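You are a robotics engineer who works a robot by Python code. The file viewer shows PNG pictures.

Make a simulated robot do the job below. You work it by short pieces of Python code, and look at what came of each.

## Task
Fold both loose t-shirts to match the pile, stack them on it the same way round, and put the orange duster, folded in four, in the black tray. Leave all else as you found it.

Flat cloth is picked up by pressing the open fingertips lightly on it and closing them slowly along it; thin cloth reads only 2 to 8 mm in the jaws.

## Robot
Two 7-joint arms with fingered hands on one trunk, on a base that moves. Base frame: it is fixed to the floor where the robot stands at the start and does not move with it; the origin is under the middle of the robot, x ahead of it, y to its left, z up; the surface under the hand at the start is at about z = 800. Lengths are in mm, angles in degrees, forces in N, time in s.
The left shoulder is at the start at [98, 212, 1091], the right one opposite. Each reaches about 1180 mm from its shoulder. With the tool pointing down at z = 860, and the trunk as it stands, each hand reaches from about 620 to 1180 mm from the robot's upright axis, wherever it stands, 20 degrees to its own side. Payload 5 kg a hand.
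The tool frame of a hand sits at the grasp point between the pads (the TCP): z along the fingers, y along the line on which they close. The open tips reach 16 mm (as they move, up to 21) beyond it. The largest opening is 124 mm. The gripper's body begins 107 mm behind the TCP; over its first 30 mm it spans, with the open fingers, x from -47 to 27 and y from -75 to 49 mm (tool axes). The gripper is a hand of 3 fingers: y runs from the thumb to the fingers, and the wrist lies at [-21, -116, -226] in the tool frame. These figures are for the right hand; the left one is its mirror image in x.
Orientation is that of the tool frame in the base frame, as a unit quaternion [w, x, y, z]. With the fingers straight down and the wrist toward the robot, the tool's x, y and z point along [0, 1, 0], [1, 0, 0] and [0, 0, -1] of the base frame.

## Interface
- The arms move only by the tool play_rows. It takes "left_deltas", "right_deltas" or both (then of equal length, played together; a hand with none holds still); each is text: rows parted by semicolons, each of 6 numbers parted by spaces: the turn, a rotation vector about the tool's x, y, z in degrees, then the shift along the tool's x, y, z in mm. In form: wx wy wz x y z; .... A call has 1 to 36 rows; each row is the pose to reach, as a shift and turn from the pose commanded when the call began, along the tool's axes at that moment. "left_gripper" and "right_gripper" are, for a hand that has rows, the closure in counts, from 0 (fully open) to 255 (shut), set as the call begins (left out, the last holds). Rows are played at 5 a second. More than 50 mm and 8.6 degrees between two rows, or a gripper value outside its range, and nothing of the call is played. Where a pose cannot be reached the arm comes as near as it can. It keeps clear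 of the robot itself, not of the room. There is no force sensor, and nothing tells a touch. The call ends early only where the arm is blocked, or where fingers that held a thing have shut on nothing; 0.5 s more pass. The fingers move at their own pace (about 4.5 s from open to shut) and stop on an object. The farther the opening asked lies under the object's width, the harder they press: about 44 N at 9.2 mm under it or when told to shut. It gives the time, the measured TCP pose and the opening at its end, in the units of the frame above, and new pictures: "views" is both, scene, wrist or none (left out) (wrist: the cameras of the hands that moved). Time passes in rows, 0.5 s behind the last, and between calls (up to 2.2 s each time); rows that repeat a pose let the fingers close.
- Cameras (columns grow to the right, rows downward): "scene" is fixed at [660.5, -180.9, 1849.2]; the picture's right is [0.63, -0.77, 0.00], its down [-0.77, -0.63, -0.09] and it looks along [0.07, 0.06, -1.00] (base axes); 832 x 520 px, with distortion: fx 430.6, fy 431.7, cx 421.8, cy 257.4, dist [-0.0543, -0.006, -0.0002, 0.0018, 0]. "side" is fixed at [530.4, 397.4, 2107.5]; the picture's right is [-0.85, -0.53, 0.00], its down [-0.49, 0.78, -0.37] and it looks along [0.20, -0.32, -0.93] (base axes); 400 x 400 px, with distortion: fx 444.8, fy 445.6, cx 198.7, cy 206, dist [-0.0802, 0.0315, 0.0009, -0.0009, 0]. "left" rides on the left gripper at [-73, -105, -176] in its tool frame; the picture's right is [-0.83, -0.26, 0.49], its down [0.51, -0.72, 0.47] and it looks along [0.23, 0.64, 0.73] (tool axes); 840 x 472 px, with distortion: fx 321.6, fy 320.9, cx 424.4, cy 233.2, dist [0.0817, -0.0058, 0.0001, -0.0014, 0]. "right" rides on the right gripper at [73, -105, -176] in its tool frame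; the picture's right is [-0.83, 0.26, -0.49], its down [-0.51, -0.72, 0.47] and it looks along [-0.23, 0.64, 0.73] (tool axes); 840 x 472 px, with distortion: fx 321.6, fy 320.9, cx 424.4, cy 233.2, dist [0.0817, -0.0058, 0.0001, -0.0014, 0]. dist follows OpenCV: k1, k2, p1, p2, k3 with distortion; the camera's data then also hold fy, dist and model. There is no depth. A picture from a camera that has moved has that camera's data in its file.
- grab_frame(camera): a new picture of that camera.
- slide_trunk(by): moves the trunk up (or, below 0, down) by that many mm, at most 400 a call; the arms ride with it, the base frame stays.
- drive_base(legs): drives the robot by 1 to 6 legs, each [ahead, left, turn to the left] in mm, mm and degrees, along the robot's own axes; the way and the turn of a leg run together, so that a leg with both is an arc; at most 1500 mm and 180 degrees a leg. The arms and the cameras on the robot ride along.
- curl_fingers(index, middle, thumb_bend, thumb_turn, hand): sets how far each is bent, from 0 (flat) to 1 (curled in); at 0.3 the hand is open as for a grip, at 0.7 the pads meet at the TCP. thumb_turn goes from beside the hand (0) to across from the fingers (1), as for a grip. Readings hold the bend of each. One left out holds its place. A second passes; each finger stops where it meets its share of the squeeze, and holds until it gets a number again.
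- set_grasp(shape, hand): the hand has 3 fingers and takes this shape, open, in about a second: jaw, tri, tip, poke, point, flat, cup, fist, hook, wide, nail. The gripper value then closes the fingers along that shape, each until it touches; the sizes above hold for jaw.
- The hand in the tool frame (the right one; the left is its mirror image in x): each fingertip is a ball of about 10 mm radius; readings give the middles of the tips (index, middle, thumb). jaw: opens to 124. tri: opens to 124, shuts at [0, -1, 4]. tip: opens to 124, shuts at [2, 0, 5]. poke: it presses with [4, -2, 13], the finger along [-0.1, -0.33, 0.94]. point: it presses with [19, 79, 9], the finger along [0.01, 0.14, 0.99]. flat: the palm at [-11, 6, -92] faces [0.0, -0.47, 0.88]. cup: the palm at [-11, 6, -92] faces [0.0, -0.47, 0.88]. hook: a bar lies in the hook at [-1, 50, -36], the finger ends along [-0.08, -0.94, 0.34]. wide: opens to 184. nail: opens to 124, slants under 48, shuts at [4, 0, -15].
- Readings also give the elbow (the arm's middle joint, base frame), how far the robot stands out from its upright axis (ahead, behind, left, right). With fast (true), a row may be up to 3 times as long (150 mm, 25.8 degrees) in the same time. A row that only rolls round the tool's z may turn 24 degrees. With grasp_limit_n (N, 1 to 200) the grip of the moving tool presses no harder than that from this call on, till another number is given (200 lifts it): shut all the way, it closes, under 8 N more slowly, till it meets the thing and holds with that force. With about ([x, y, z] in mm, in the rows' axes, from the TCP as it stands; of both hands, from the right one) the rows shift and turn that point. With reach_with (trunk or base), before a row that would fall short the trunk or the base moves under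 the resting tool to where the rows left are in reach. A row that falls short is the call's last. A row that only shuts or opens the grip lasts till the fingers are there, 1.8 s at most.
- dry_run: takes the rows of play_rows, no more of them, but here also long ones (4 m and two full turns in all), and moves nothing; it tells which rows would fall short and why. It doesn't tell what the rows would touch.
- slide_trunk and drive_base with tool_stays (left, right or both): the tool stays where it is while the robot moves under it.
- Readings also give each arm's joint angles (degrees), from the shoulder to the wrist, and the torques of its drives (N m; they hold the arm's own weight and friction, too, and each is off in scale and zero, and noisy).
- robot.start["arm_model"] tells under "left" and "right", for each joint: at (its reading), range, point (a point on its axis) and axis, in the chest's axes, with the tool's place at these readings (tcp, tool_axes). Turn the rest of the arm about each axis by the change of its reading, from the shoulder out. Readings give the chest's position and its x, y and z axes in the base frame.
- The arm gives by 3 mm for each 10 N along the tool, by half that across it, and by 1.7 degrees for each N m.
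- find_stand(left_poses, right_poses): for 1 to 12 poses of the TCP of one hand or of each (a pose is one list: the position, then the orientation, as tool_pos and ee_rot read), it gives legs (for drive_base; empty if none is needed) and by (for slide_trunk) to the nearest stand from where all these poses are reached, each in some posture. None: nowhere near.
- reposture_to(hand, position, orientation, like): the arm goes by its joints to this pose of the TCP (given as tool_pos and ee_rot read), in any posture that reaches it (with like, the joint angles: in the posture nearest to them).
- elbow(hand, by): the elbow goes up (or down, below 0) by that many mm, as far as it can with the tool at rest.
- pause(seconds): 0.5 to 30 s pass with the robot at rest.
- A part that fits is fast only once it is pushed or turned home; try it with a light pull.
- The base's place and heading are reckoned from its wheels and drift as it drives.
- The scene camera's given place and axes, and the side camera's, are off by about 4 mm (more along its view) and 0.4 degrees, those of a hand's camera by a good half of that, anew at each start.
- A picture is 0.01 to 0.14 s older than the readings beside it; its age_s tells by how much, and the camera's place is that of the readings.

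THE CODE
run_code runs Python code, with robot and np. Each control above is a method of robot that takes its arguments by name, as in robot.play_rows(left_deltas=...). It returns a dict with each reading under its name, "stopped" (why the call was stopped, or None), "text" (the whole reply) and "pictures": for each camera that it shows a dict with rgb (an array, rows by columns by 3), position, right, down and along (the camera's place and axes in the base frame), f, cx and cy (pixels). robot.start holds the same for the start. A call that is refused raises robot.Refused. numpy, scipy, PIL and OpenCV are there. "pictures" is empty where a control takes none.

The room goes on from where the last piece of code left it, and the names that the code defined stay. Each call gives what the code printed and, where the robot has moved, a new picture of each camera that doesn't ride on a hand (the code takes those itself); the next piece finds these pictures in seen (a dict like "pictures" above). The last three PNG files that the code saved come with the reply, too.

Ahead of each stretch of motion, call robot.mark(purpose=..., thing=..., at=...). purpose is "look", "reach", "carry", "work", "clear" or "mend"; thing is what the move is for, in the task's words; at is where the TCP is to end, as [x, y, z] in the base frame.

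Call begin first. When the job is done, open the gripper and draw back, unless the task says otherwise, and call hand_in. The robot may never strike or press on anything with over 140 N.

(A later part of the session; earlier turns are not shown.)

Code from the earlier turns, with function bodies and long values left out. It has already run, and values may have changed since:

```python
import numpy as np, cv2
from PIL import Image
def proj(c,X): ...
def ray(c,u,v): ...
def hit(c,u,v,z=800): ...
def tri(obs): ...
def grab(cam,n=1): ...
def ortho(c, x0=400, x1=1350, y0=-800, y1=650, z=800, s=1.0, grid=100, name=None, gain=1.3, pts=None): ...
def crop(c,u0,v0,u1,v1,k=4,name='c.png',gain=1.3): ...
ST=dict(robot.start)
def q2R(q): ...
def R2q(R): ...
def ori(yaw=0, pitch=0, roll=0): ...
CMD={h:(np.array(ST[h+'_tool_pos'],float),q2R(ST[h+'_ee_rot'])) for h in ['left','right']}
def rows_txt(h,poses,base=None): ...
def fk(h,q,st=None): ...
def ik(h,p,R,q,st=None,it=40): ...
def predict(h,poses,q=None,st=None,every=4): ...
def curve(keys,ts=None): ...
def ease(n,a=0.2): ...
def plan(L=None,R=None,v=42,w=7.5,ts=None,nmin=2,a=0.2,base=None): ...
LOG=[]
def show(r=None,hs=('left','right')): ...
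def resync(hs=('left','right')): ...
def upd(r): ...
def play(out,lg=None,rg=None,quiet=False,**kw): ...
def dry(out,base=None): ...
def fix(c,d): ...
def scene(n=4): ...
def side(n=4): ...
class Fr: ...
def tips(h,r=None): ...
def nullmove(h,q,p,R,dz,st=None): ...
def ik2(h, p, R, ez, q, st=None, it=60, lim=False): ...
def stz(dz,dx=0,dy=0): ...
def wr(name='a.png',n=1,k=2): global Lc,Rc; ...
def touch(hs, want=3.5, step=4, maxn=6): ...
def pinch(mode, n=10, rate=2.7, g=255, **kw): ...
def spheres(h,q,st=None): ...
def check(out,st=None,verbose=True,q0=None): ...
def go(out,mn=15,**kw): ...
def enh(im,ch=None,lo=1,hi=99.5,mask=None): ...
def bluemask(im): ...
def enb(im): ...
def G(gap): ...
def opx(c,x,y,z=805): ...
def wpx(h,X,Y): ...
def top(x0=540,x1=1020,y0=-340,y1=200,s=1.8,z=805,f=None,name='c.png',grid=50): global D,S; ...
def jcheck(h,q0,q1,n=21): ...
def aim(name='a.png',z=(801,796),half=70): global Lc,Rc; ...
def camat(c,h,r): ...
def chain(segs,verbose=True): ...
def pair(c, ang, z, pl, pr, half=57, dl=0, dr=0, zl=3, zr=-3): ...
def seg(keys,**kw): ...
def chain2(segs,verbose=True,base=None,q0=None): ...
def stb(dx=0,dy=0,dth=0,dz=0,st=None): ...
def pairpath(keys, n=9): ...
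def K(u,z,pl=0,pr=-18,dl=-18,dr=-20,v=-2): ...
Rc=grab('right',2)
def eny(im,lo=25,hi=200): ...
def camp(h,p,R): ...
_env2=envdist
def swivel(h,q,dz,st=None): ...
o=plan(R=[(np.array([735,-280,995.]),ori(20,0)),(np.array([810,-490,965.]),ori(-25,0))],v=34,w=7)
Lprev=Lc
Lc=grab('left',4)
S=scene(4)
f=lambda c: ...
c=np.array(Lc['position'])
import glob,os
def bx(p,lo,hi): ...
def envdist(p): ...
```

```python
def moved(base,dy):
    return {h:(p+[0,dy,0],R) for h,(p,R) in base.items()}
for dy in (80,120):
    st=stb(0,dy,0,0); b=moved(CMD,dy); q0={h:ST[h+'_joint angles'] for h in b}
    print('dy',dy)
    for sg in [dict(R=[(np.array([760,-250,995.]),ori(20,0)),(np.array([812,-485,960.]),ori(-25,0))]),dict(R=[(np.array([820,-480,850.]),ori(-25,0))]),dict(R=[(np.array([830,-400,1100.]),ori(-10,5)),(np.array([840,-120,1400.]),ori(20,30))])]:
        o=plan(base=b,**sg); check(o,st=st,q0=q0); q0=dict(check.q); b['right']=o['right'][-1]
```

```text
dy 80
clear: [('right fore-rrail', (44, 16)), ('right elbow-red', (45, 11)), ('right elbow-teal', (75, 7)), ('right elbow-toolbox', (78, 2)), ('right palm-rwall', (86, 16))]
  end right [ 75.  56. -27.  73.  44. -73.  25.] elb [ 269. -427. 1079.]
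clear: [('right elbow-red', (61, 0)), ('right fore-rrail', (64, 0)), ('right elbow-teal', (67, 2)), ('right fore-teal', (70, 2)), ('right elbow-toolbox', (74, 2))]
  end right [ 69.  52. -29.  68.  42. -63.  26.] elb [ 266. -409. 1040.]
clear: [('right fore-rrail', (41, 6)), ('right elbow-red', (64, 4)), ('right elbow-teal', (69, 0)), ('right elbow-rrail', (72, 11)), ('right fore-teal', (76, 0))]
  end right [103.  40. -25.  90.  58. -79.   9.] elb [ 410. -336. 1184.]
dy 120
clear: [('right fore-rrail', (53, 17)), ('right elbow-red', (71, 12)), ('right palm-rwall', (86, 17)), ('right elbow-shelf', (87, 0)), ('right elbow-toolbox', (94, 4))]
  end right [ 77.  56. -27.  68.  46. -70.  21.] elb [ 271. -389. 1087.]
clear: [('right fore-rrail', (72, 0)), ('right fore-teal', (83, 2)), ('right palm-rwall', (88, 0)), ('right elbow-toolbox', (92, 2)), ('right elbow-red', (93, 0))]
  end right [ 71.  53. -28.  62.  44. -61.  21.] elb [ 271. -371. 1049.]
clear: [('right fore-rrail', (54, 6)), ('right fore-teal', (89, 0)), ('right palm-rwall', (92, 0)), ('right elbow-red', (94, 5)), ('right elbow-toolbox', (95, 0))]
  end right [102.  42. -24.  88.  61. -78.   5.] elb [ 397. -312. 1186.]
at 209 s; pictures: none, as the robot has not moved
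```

```python
robot.mark(purpose='reach',thing='yellow t-shirt',at=[820,-480,860])
r=robot.drive_base(legs=[[0,100,0]]); upd(r); resync(['left','right']); print(r['stopped'],r['robot x, y, heading']); show()
o=plan(R=[(np.array([755,-240,995.]),ori(20,0)),(np.array([812,-485,960.]),ori(-25,0))],v=38,w=7); go(o,rg=G(45))
Rc=grab('right',6); Lc=grab('left',4)
Image.fromarray(np.clip(cv2.resize(Rc['rgb'][150:472,130:560],None,fx=3.6,fy=3.6,interpolation=cv2.INTER_CUBIC)*1.6,0,255).astype(np.uint8)).save('a.png')
Image.fromarray(np.clip(cv2.resize(Lc['rgb'][0:400,380:840],None,fx=3,fy=3,interpolation=cv2.INTER_CUBIC)*1.3,0,255).astype(np.uint8)).save('b.png')
```

```text
None [-34.5, 191.8, -0.3]
left pos [ 700.4  270.1 1129.3] err [0. 0. 0.] rerr [0. 0. 0.] gap 56.0 elb [368. 625. 978.]
   tips [[-7.7, 39.1, 4.6], [15.9, 39.0, 4.4], [0.9, -39.9, 3.8]] z [1154.1 1154.2 1098. ] q [ 74.  29. -20.  89. 116. -79. -53.] tq [38.25, 10.86, 11.39, 12.48, 1.6, 1.08, 0.22]
right pos [641.1  35.7 985.6] err [0. 0. 0.] rerr [0. 0. 0.] gap 38.1 elb [ 326. -334. 1028.]
   tips [[8.4, 28.5, 5.3], [-15.1, 29.1, 3.6], [-0.5, -30.2, 3.0]] z [978.5 980.1 984.5] q [ 76.  44. -38. 109.  79. -86. -19.] tq [36.47, 9.31, 11.95, 4.34, 0.55, 0.81, 0.1]
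clear: [('right fore-rrail', (49, 17)), ('right elbow-red', (57, 12)), ('right palm-rwall', (86, 17)), ('right elbow-toolbox', (87, 3)), ('right elbow-shelf', (87, 0))]
  end right [ 76.  56. -27.  70.  45. -71.  23.] elb [ 270. -406. 1084.]
t 214.6 rows 18
right pos [ 811.9 -485.9  959.9] err [-0.1 -0.9 -0.1] rerr [0.2 0.3 0. ] gap 43.4 elb [ 270. -406. 1083.]
   tips [[8.7, 32.2, 5.4], [-15.1, 30.5, 4.4], [0.0, -32.7, 4.3]] z [954.4 955.3 955.7] q [ 76.  56. -27.  70.  45. -72.  23.] tq [35.81, 22.13, 11.51, 6.66, -0.11, 1.05, 0.18]
at 215 s; pictures: scene, side, a.png, b.png
```

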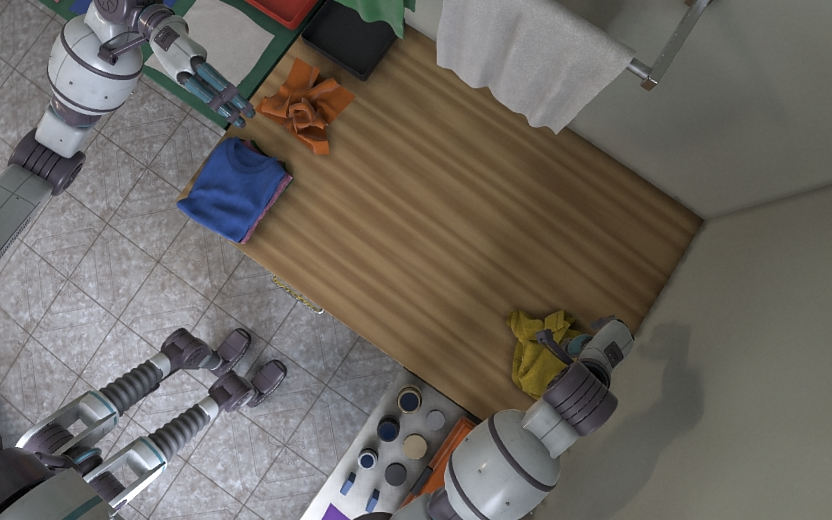

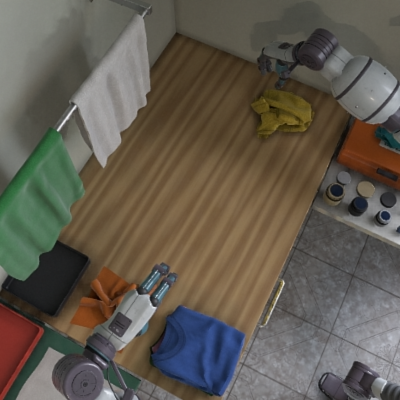

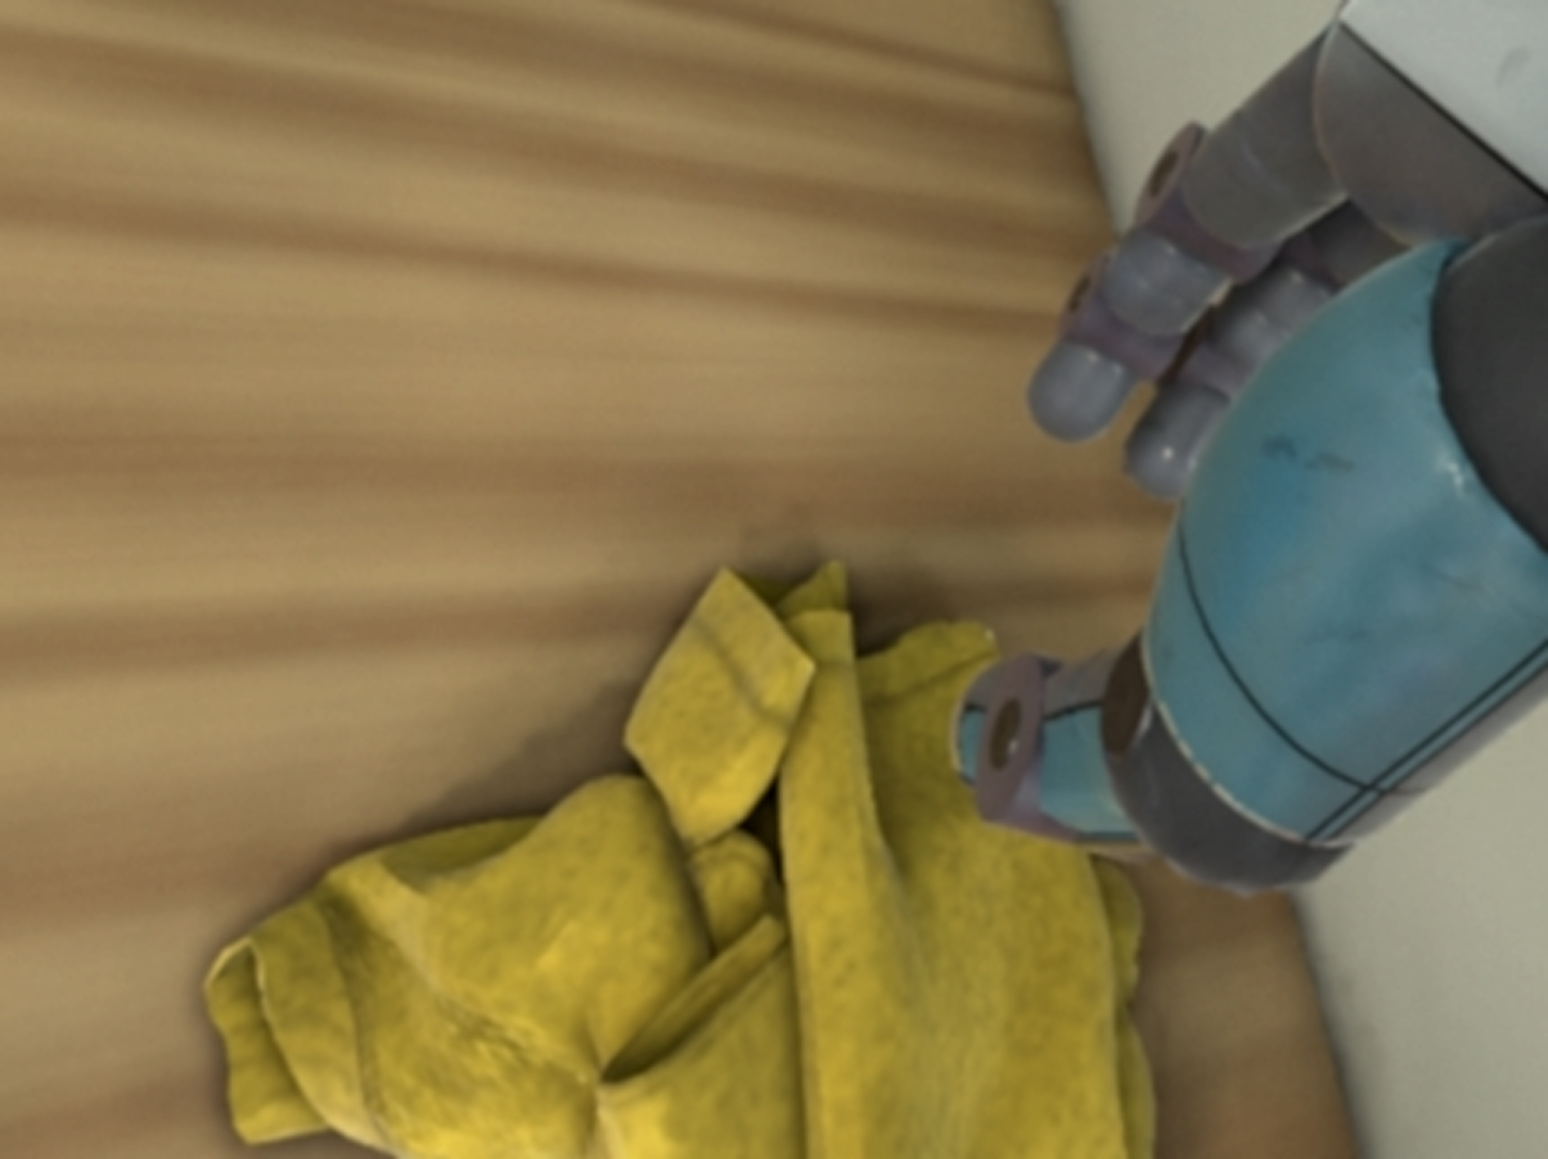

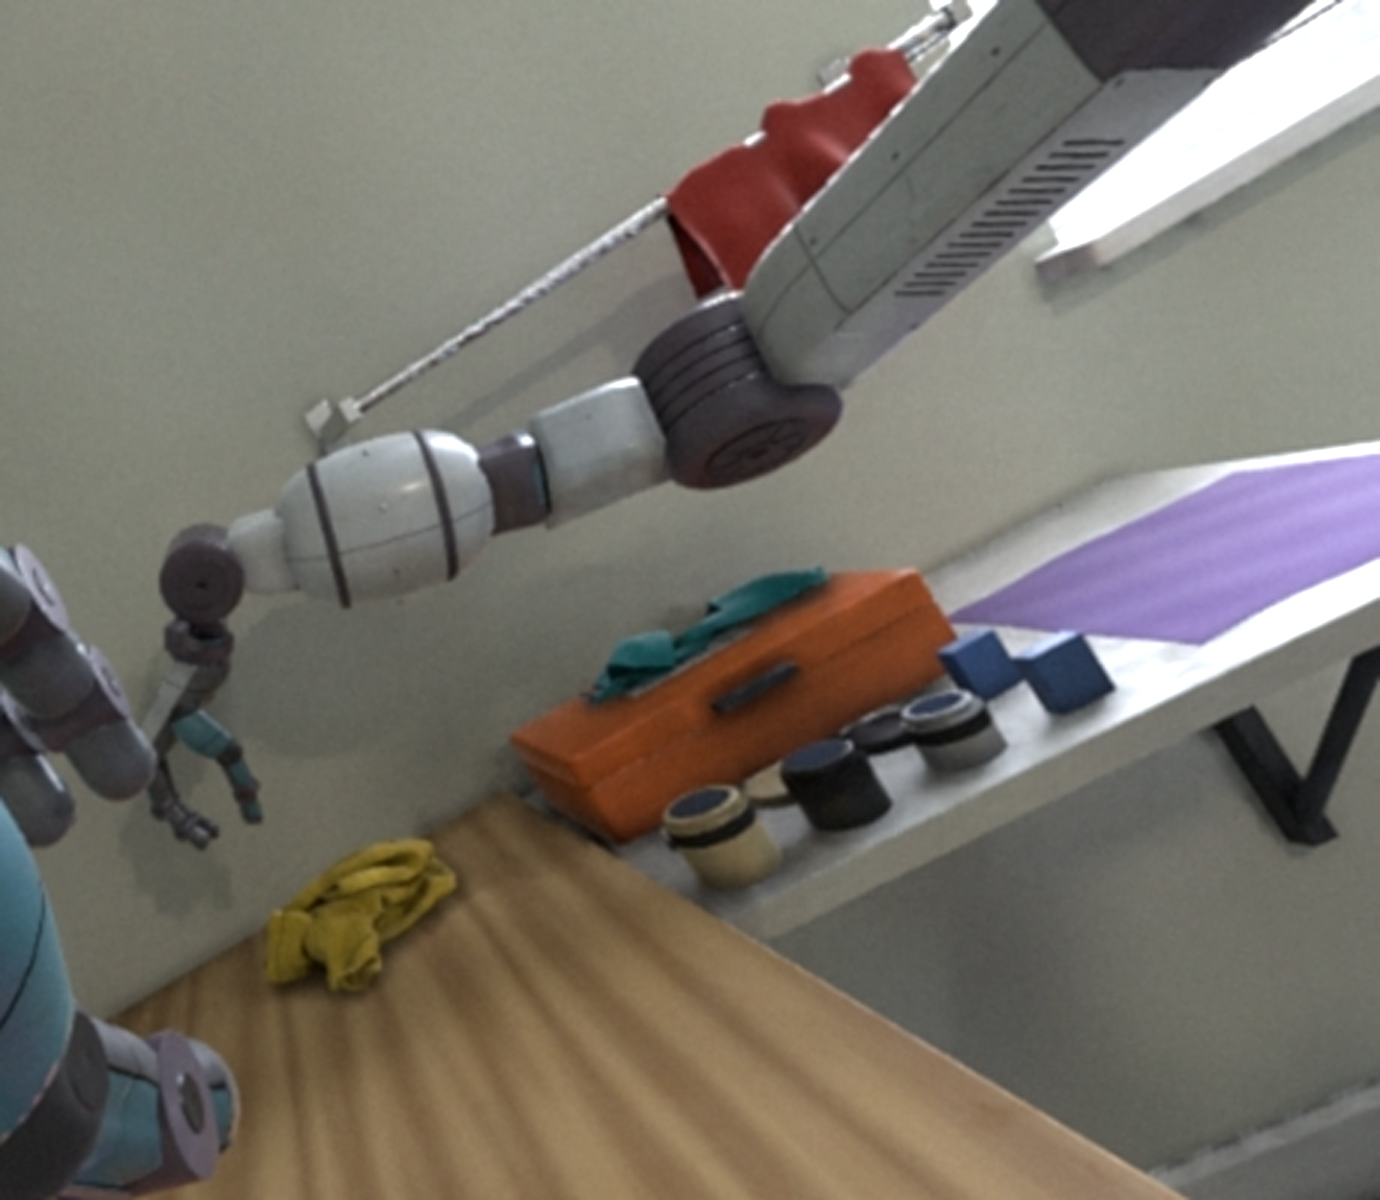

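```python
TEAL3=Lc
Rc=grab('right',12); RY1=Rc
def loc(im,k=3.0,sg=10,gain=1.5):
    a=im.astype(np.float32); g=a[...,0]*0.5+a[...,1]*0.5; b=cv2.GaussianBlur(g,(0,0),sg); g1=cv2.GaussianBlur(g,(0,0),1.0)
    g2=np.clip((b**0.6*120**0.4)*(1+k*(g1-b)/(b+15))*gain,0,255)
    return np.clip(a*(g2/np.maximum(g,1))[...,None],0,255).astype(np.uint8)
im=cv2.resize(Rc['rgb'][290:472,270:460],None,fx=7,fy=7,interpolation=cv2.INTER_CUBIC)
Image.fromarray(loc(im,2.5,18,1.3)).save('a.png')
Lc=grab('left',12); LY1=Lc
im=cv2.resize(Lc['rgb'][270:340,455:545],None,fx=12,fy=12,interpolation=cv2.INTER_CUBIC)
Image.fromarray(loc(im,1.5,30,1.3)).save('b.png')
D=side(10)
im=cv2.resize(D['rgb'][80:145,240:325],None,fx=13,fy=13,interpolation=cv2.INTER_CUBIC)
Image.fromarray(loc(im,1.5,30,1.3)).save('c.png')
```

```text
at 215 s; pictures: a.png, b.png, c.png
```

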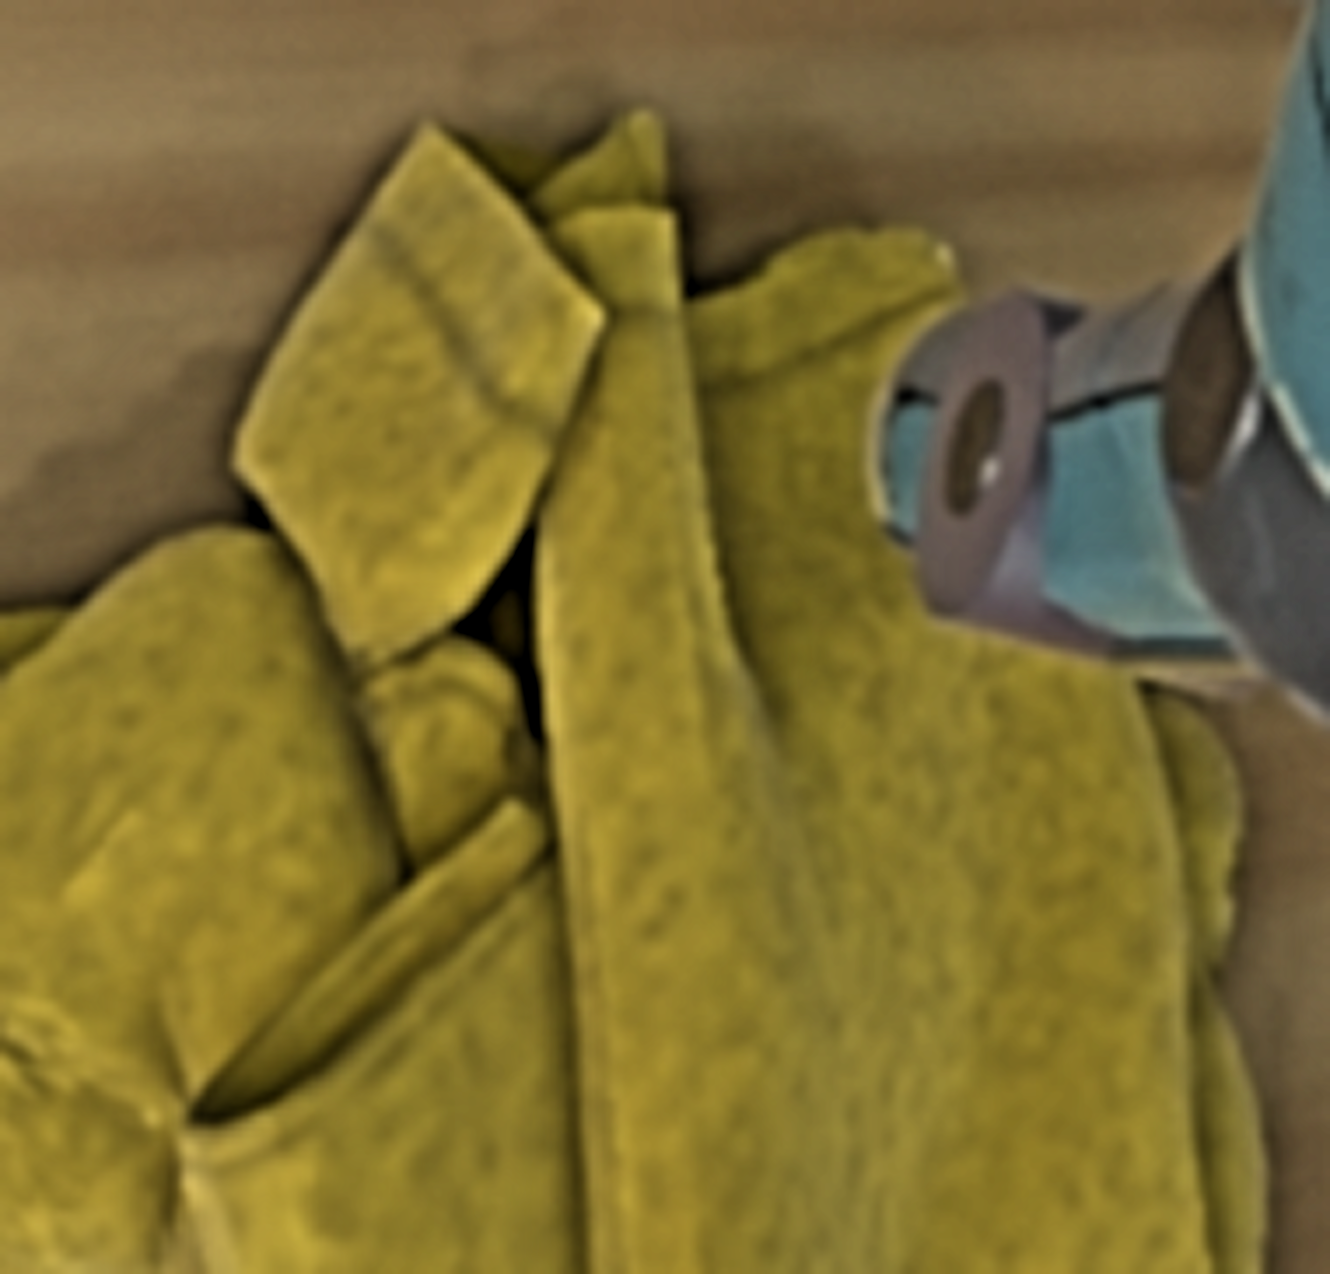

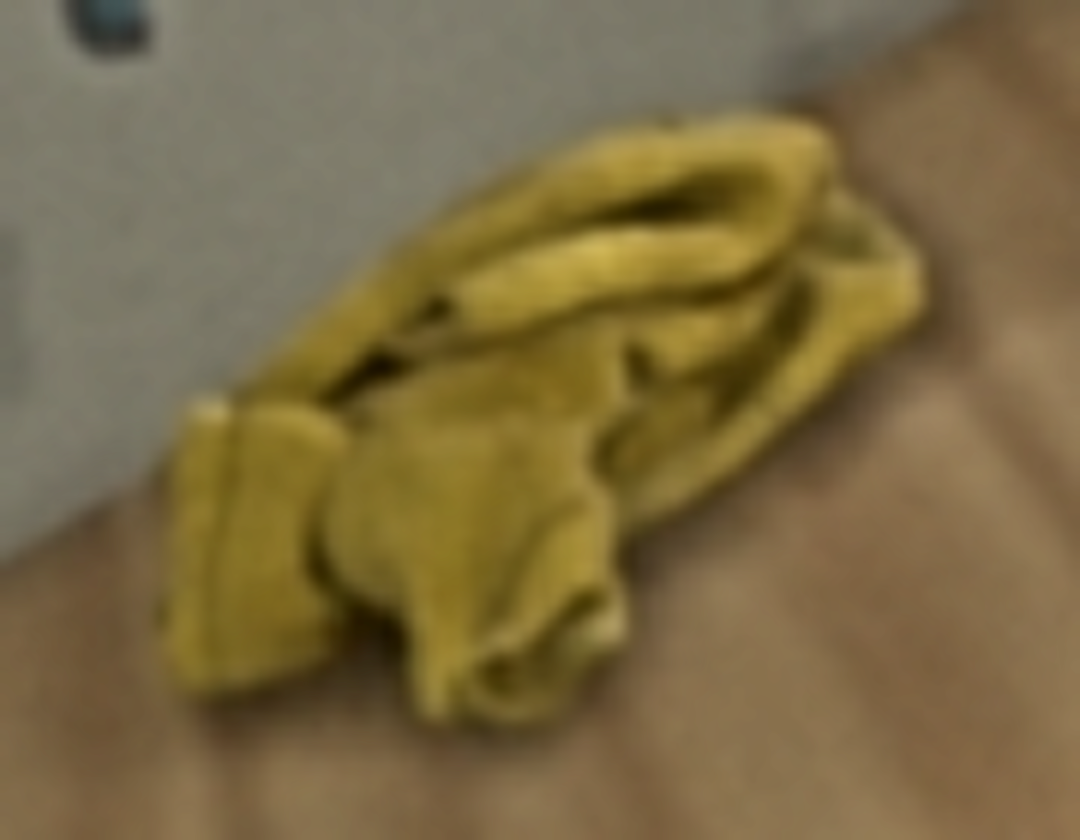

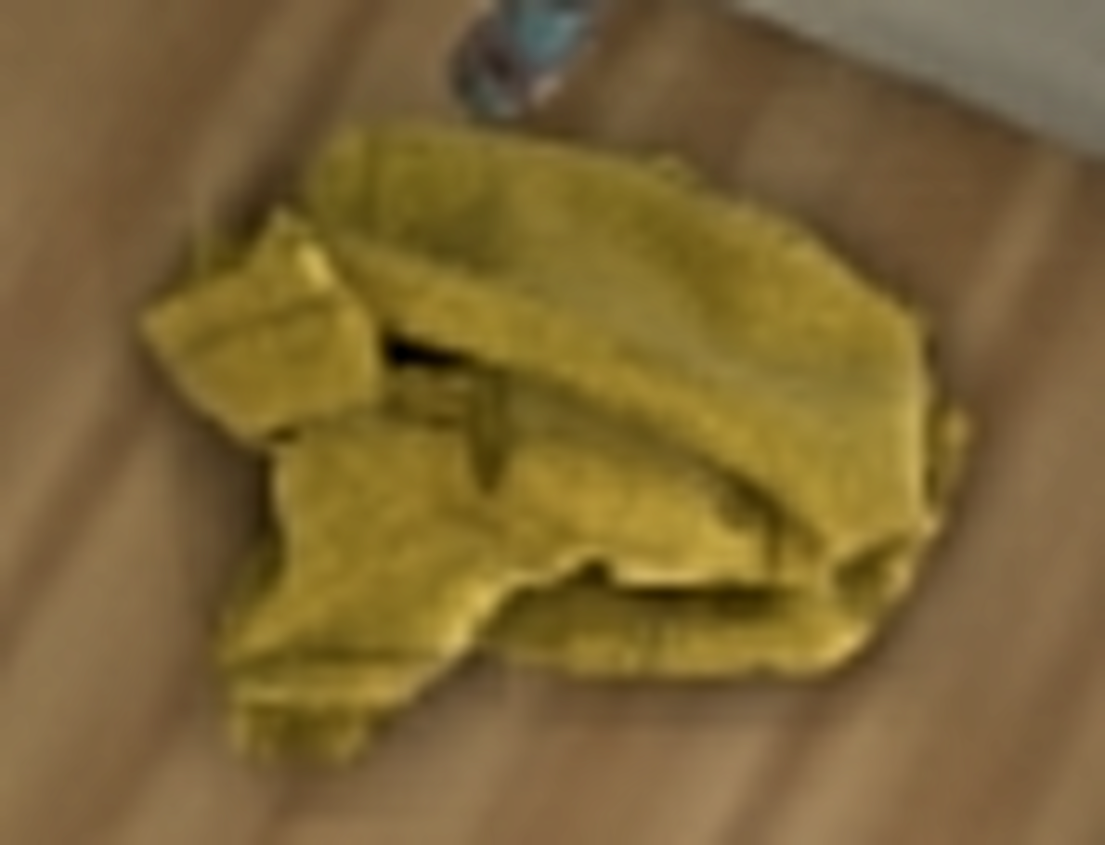

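```python
def R_(u,v): return (RY1,270+(u+.5)/7-.5,290+(v+.5)/7-.5)
def D_(u,v): return (D,240+(u+.5)/13-.5,80+(v+.5)/13-.5)
def L_(u,v): return (LY1,455+(u+.5)/12-.5,270+(v+.5)/12-.5)
for nm,obs in dict(dia_low=[R_(428,123),D_(143,322),L_(175,690)],dia_tip=[R_(603,318),D_(318,270),L_(205,405)],dia_left=[R_(235,460),D_(255,440),L_(335,660)],ridge=[R_(670,210),D_(283,210)],low=[R_(645,112),D_(203,225)],rend=[R_(945,245),D_(345,128)],pit=[R_(190,1120),D_(488,490),L_(630,350)]).items():
    X,e=tri(obs); print(nm,X.round(),np.round(e,1))
ims=[]
for z in (830,845,860):
    ims.append(np.vstack([loc(ortho(c,750,870,-560,-430,z=z,s=4,grid=20,gain=1),1.5,14,1.25) for c in (RY1,S,D)]))
Image.fromarray(np.hstack(ims)).save('a.png')
```

```text
dia_low [ 853. -463.  816.] [1.6 1.6 0.2]
dia_tip [ 809. -466.  874.] [2.2 3.  1.3]
dia_left [ 810. -443.  813.] [3.4 4.2 1.8]
ridge [ 828. -482.  862.] [1.5 1.5]
low [ 853. -493.  823.] [1.4 1.4]
rend [ 835. -540.  824.] [2.4 2.4]
pit [ 731. -438.  850.] [ 8.6 14.5 22. ]
at 215 s; pictures: a.png
```

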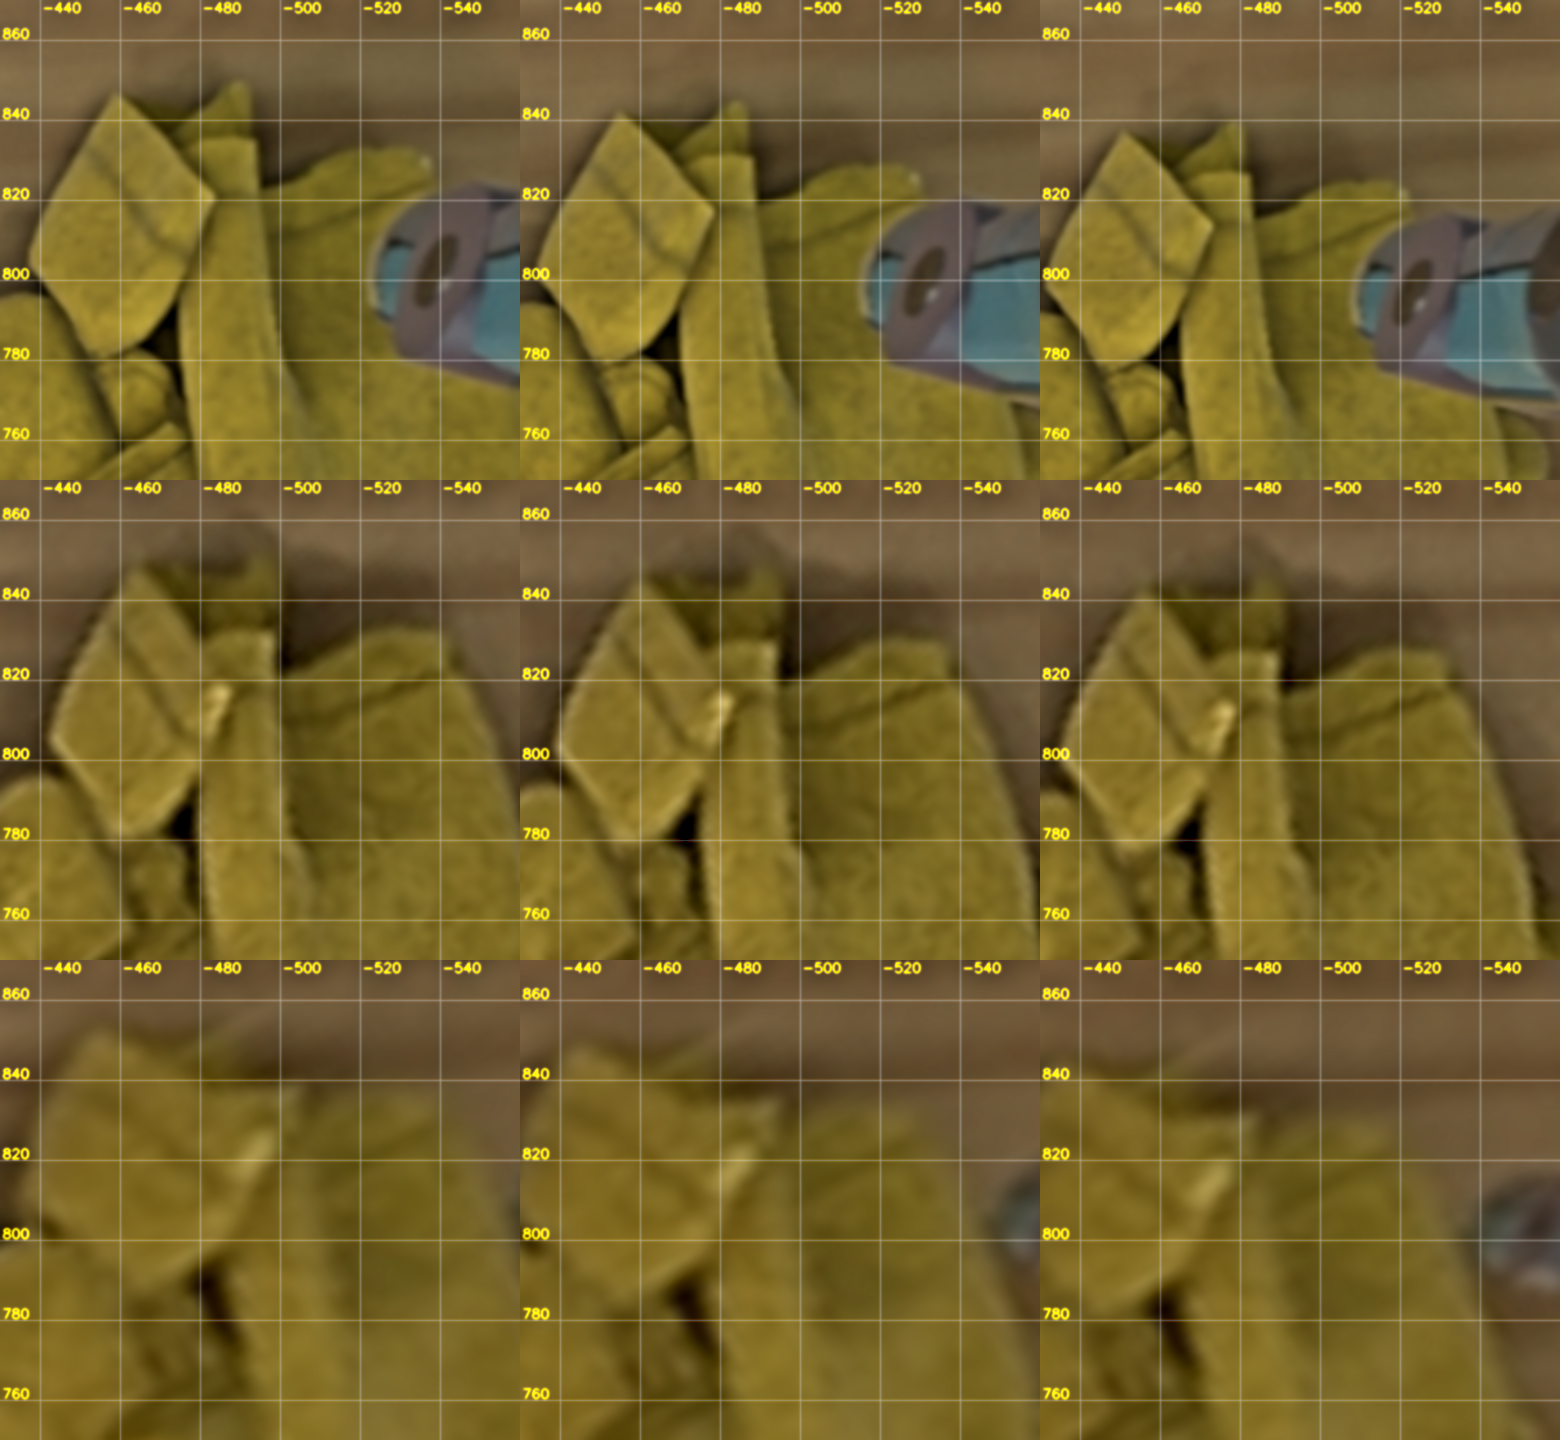

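```python
o=plan(R=[(np.array([818,-484,912.]),ori(-86,1.5))],v=30,w=7.5); go(o,rg=G(24))
RY2=grab('right',10)
im=cv2.resize(RY2['rgb'][240:420,320:520],None,fx=7,fy=7,interpolation=cv2.INTER_CUBIC)
Image.fromarray(loc(im,2.0,18,1.3)).save('a.png')
ims=[]
for z in (845,855,865):
    ims.append(np.vstack([loc(ortho(c,750,870,-560,-430,z=z,s=4,grid=20,gain=1,pts=tips('right')),1.5,14,1.25) for c in (RY1,RY2)]))
Image.fromarray(np.hstack(ims)).save('b.png')
```

```text
clear: [('right fore-rrail', (53, 0)), ('right jlim6', (73, 9)), ('right elbow-red', (75, 0)), ('right palm-rwall', (87, 0)), ('right elbow-teal', (101, 1))]
  end right [ 82.  43. -32.  59.  13. -97.  79.] elb [ 352. -331. 1063.]
t 217.1 rows 10
right pos [ 817.8 -484.6  912.5] err [-0.2 -0.6  0.5] rerr [ 0.2  0.1 -0.2] gap 24.5 elb [ 352. -331. 1062.]
   tips [[7.8, 22.0, 5.9], [-15.3, 22.1, 4.9], [0.5, -22.4, 2.8]] z [907.1 908.1 909.2] q [ 82.  43. -31.  59.  12. -97.  78.] tq [43.42, 15.09, 7.8, 8.35, -1.12, 0.23, 0.09]
at 217 s; pictures: scene, side, a.png, b.png
```

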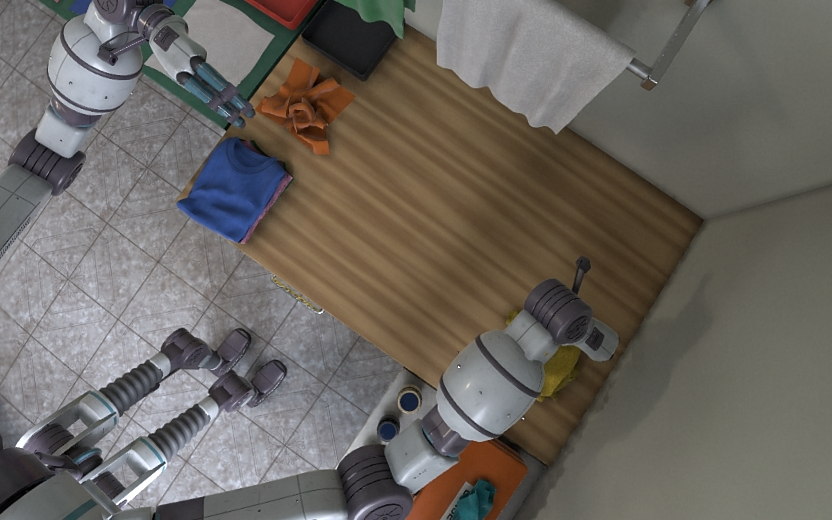

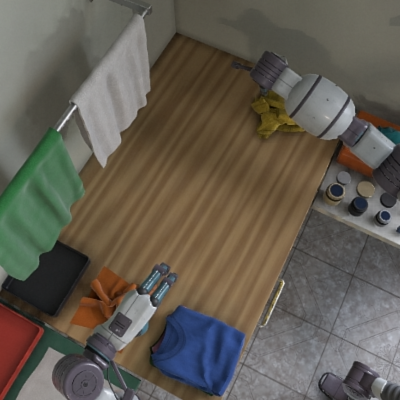

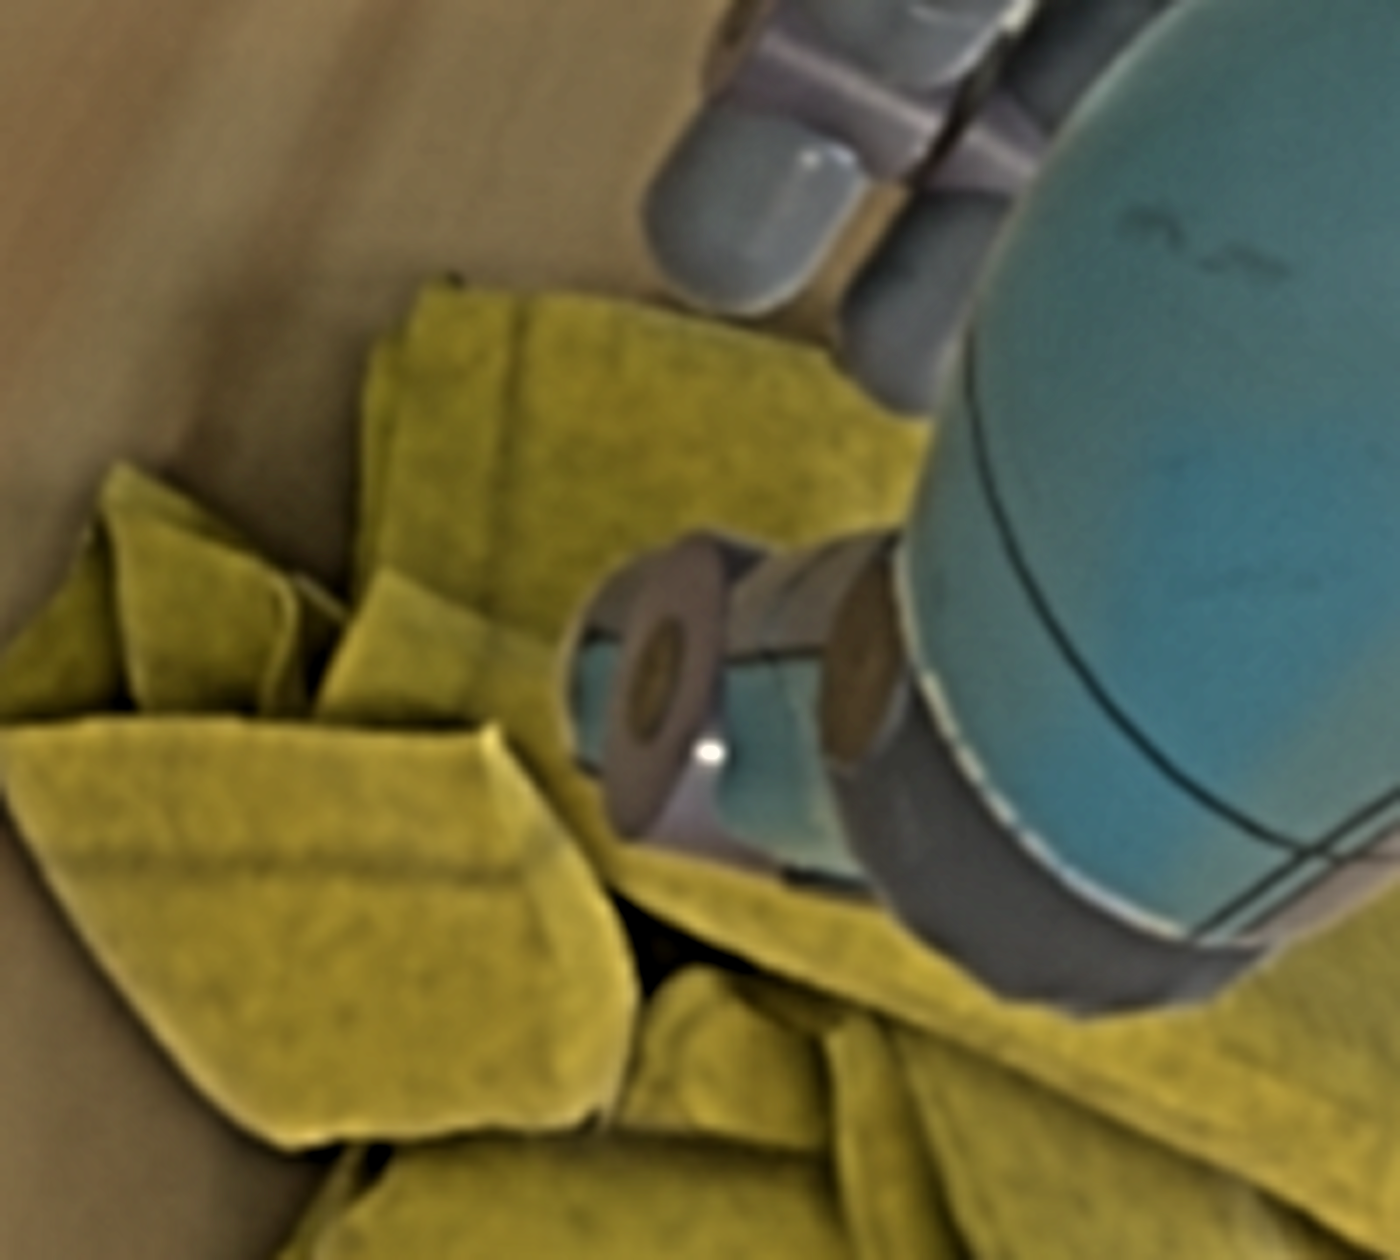

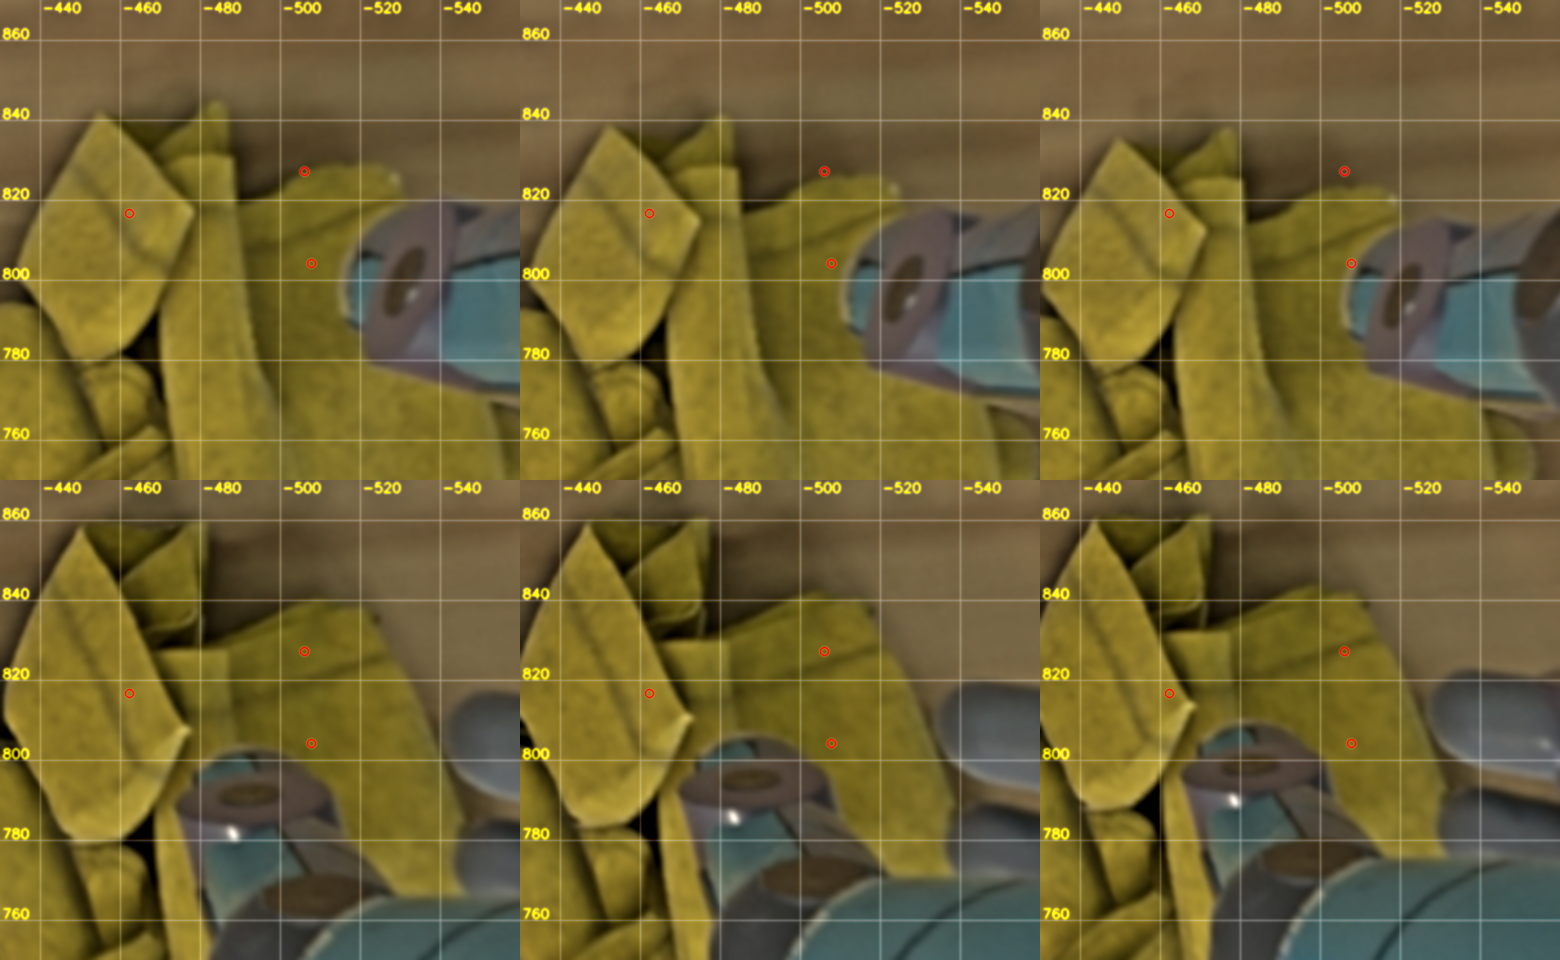

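```python
R=ori(-86,1.5)
o=plan(R=[(np.array([815,-508,880.]),R),(np.array([814,-506,868.]),R),(np.array([813,-479,866.]),R),(np.array([816,-475,846.]),R)],v=10,w=7.5); go(o,rg=G(30))
def rv(name='a.png',n=6,h='right',box=(220,420,300,520),k=6):
    c=grab(h,n); y0,y1,x0,x1=box
    if h=='left': x0,x1=848-x1,848-x0
    Image.fromarray(loc(cv2.resize(c['rgb'][y0:y1,x0:x1],None,fx=k,fy=k,interpolation=cv2.INTER_CUBIC),1.5,18,1.3)).save(name); return c
RY3=rv()
Lc=grab('left',8)
Image.fromarray(loc(cv2.resize(Lc['rgb'][260:340,445:545],None,fx=10,fy=10,interpolation=cv2.INTER_CUBIC),1.2,30,1.3)).save('b.png')
```

```text
clear: [('right jlim6', (75, 0)), ('right palm-rwall', (83, 6)), ('right elbow-shelf', (94, 15)), ('right fore-toolbox', (110, 15)), ('right elbow-toolbox', (111, 15))]
  end right [ 78.  41. -32.  58.  12. -93.  82.] elb [ 346. -320. 1035.]
t 220.5 rows 16
right pos [ 815.3 -476.   845.5] err [-0.7 -1.  -0.5] rerr [0.2 0.1 0.3] gap 29.7 elb [ 346. -321. 1036.]
   tips [[8.5, 25.0, 5.0], [-15.7, 23.9, 5.0], [0.4, -25.1, 3.4]] z [841.1 841.  841.5] q [ 78.  41. -32.  58.  12. -93.  82.] tq [42.87, 16.05, 7.92, 8.62, -1.1, 0.16, 0.17]
at 221 s; pictures: scene, side, a.png, b.png
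```

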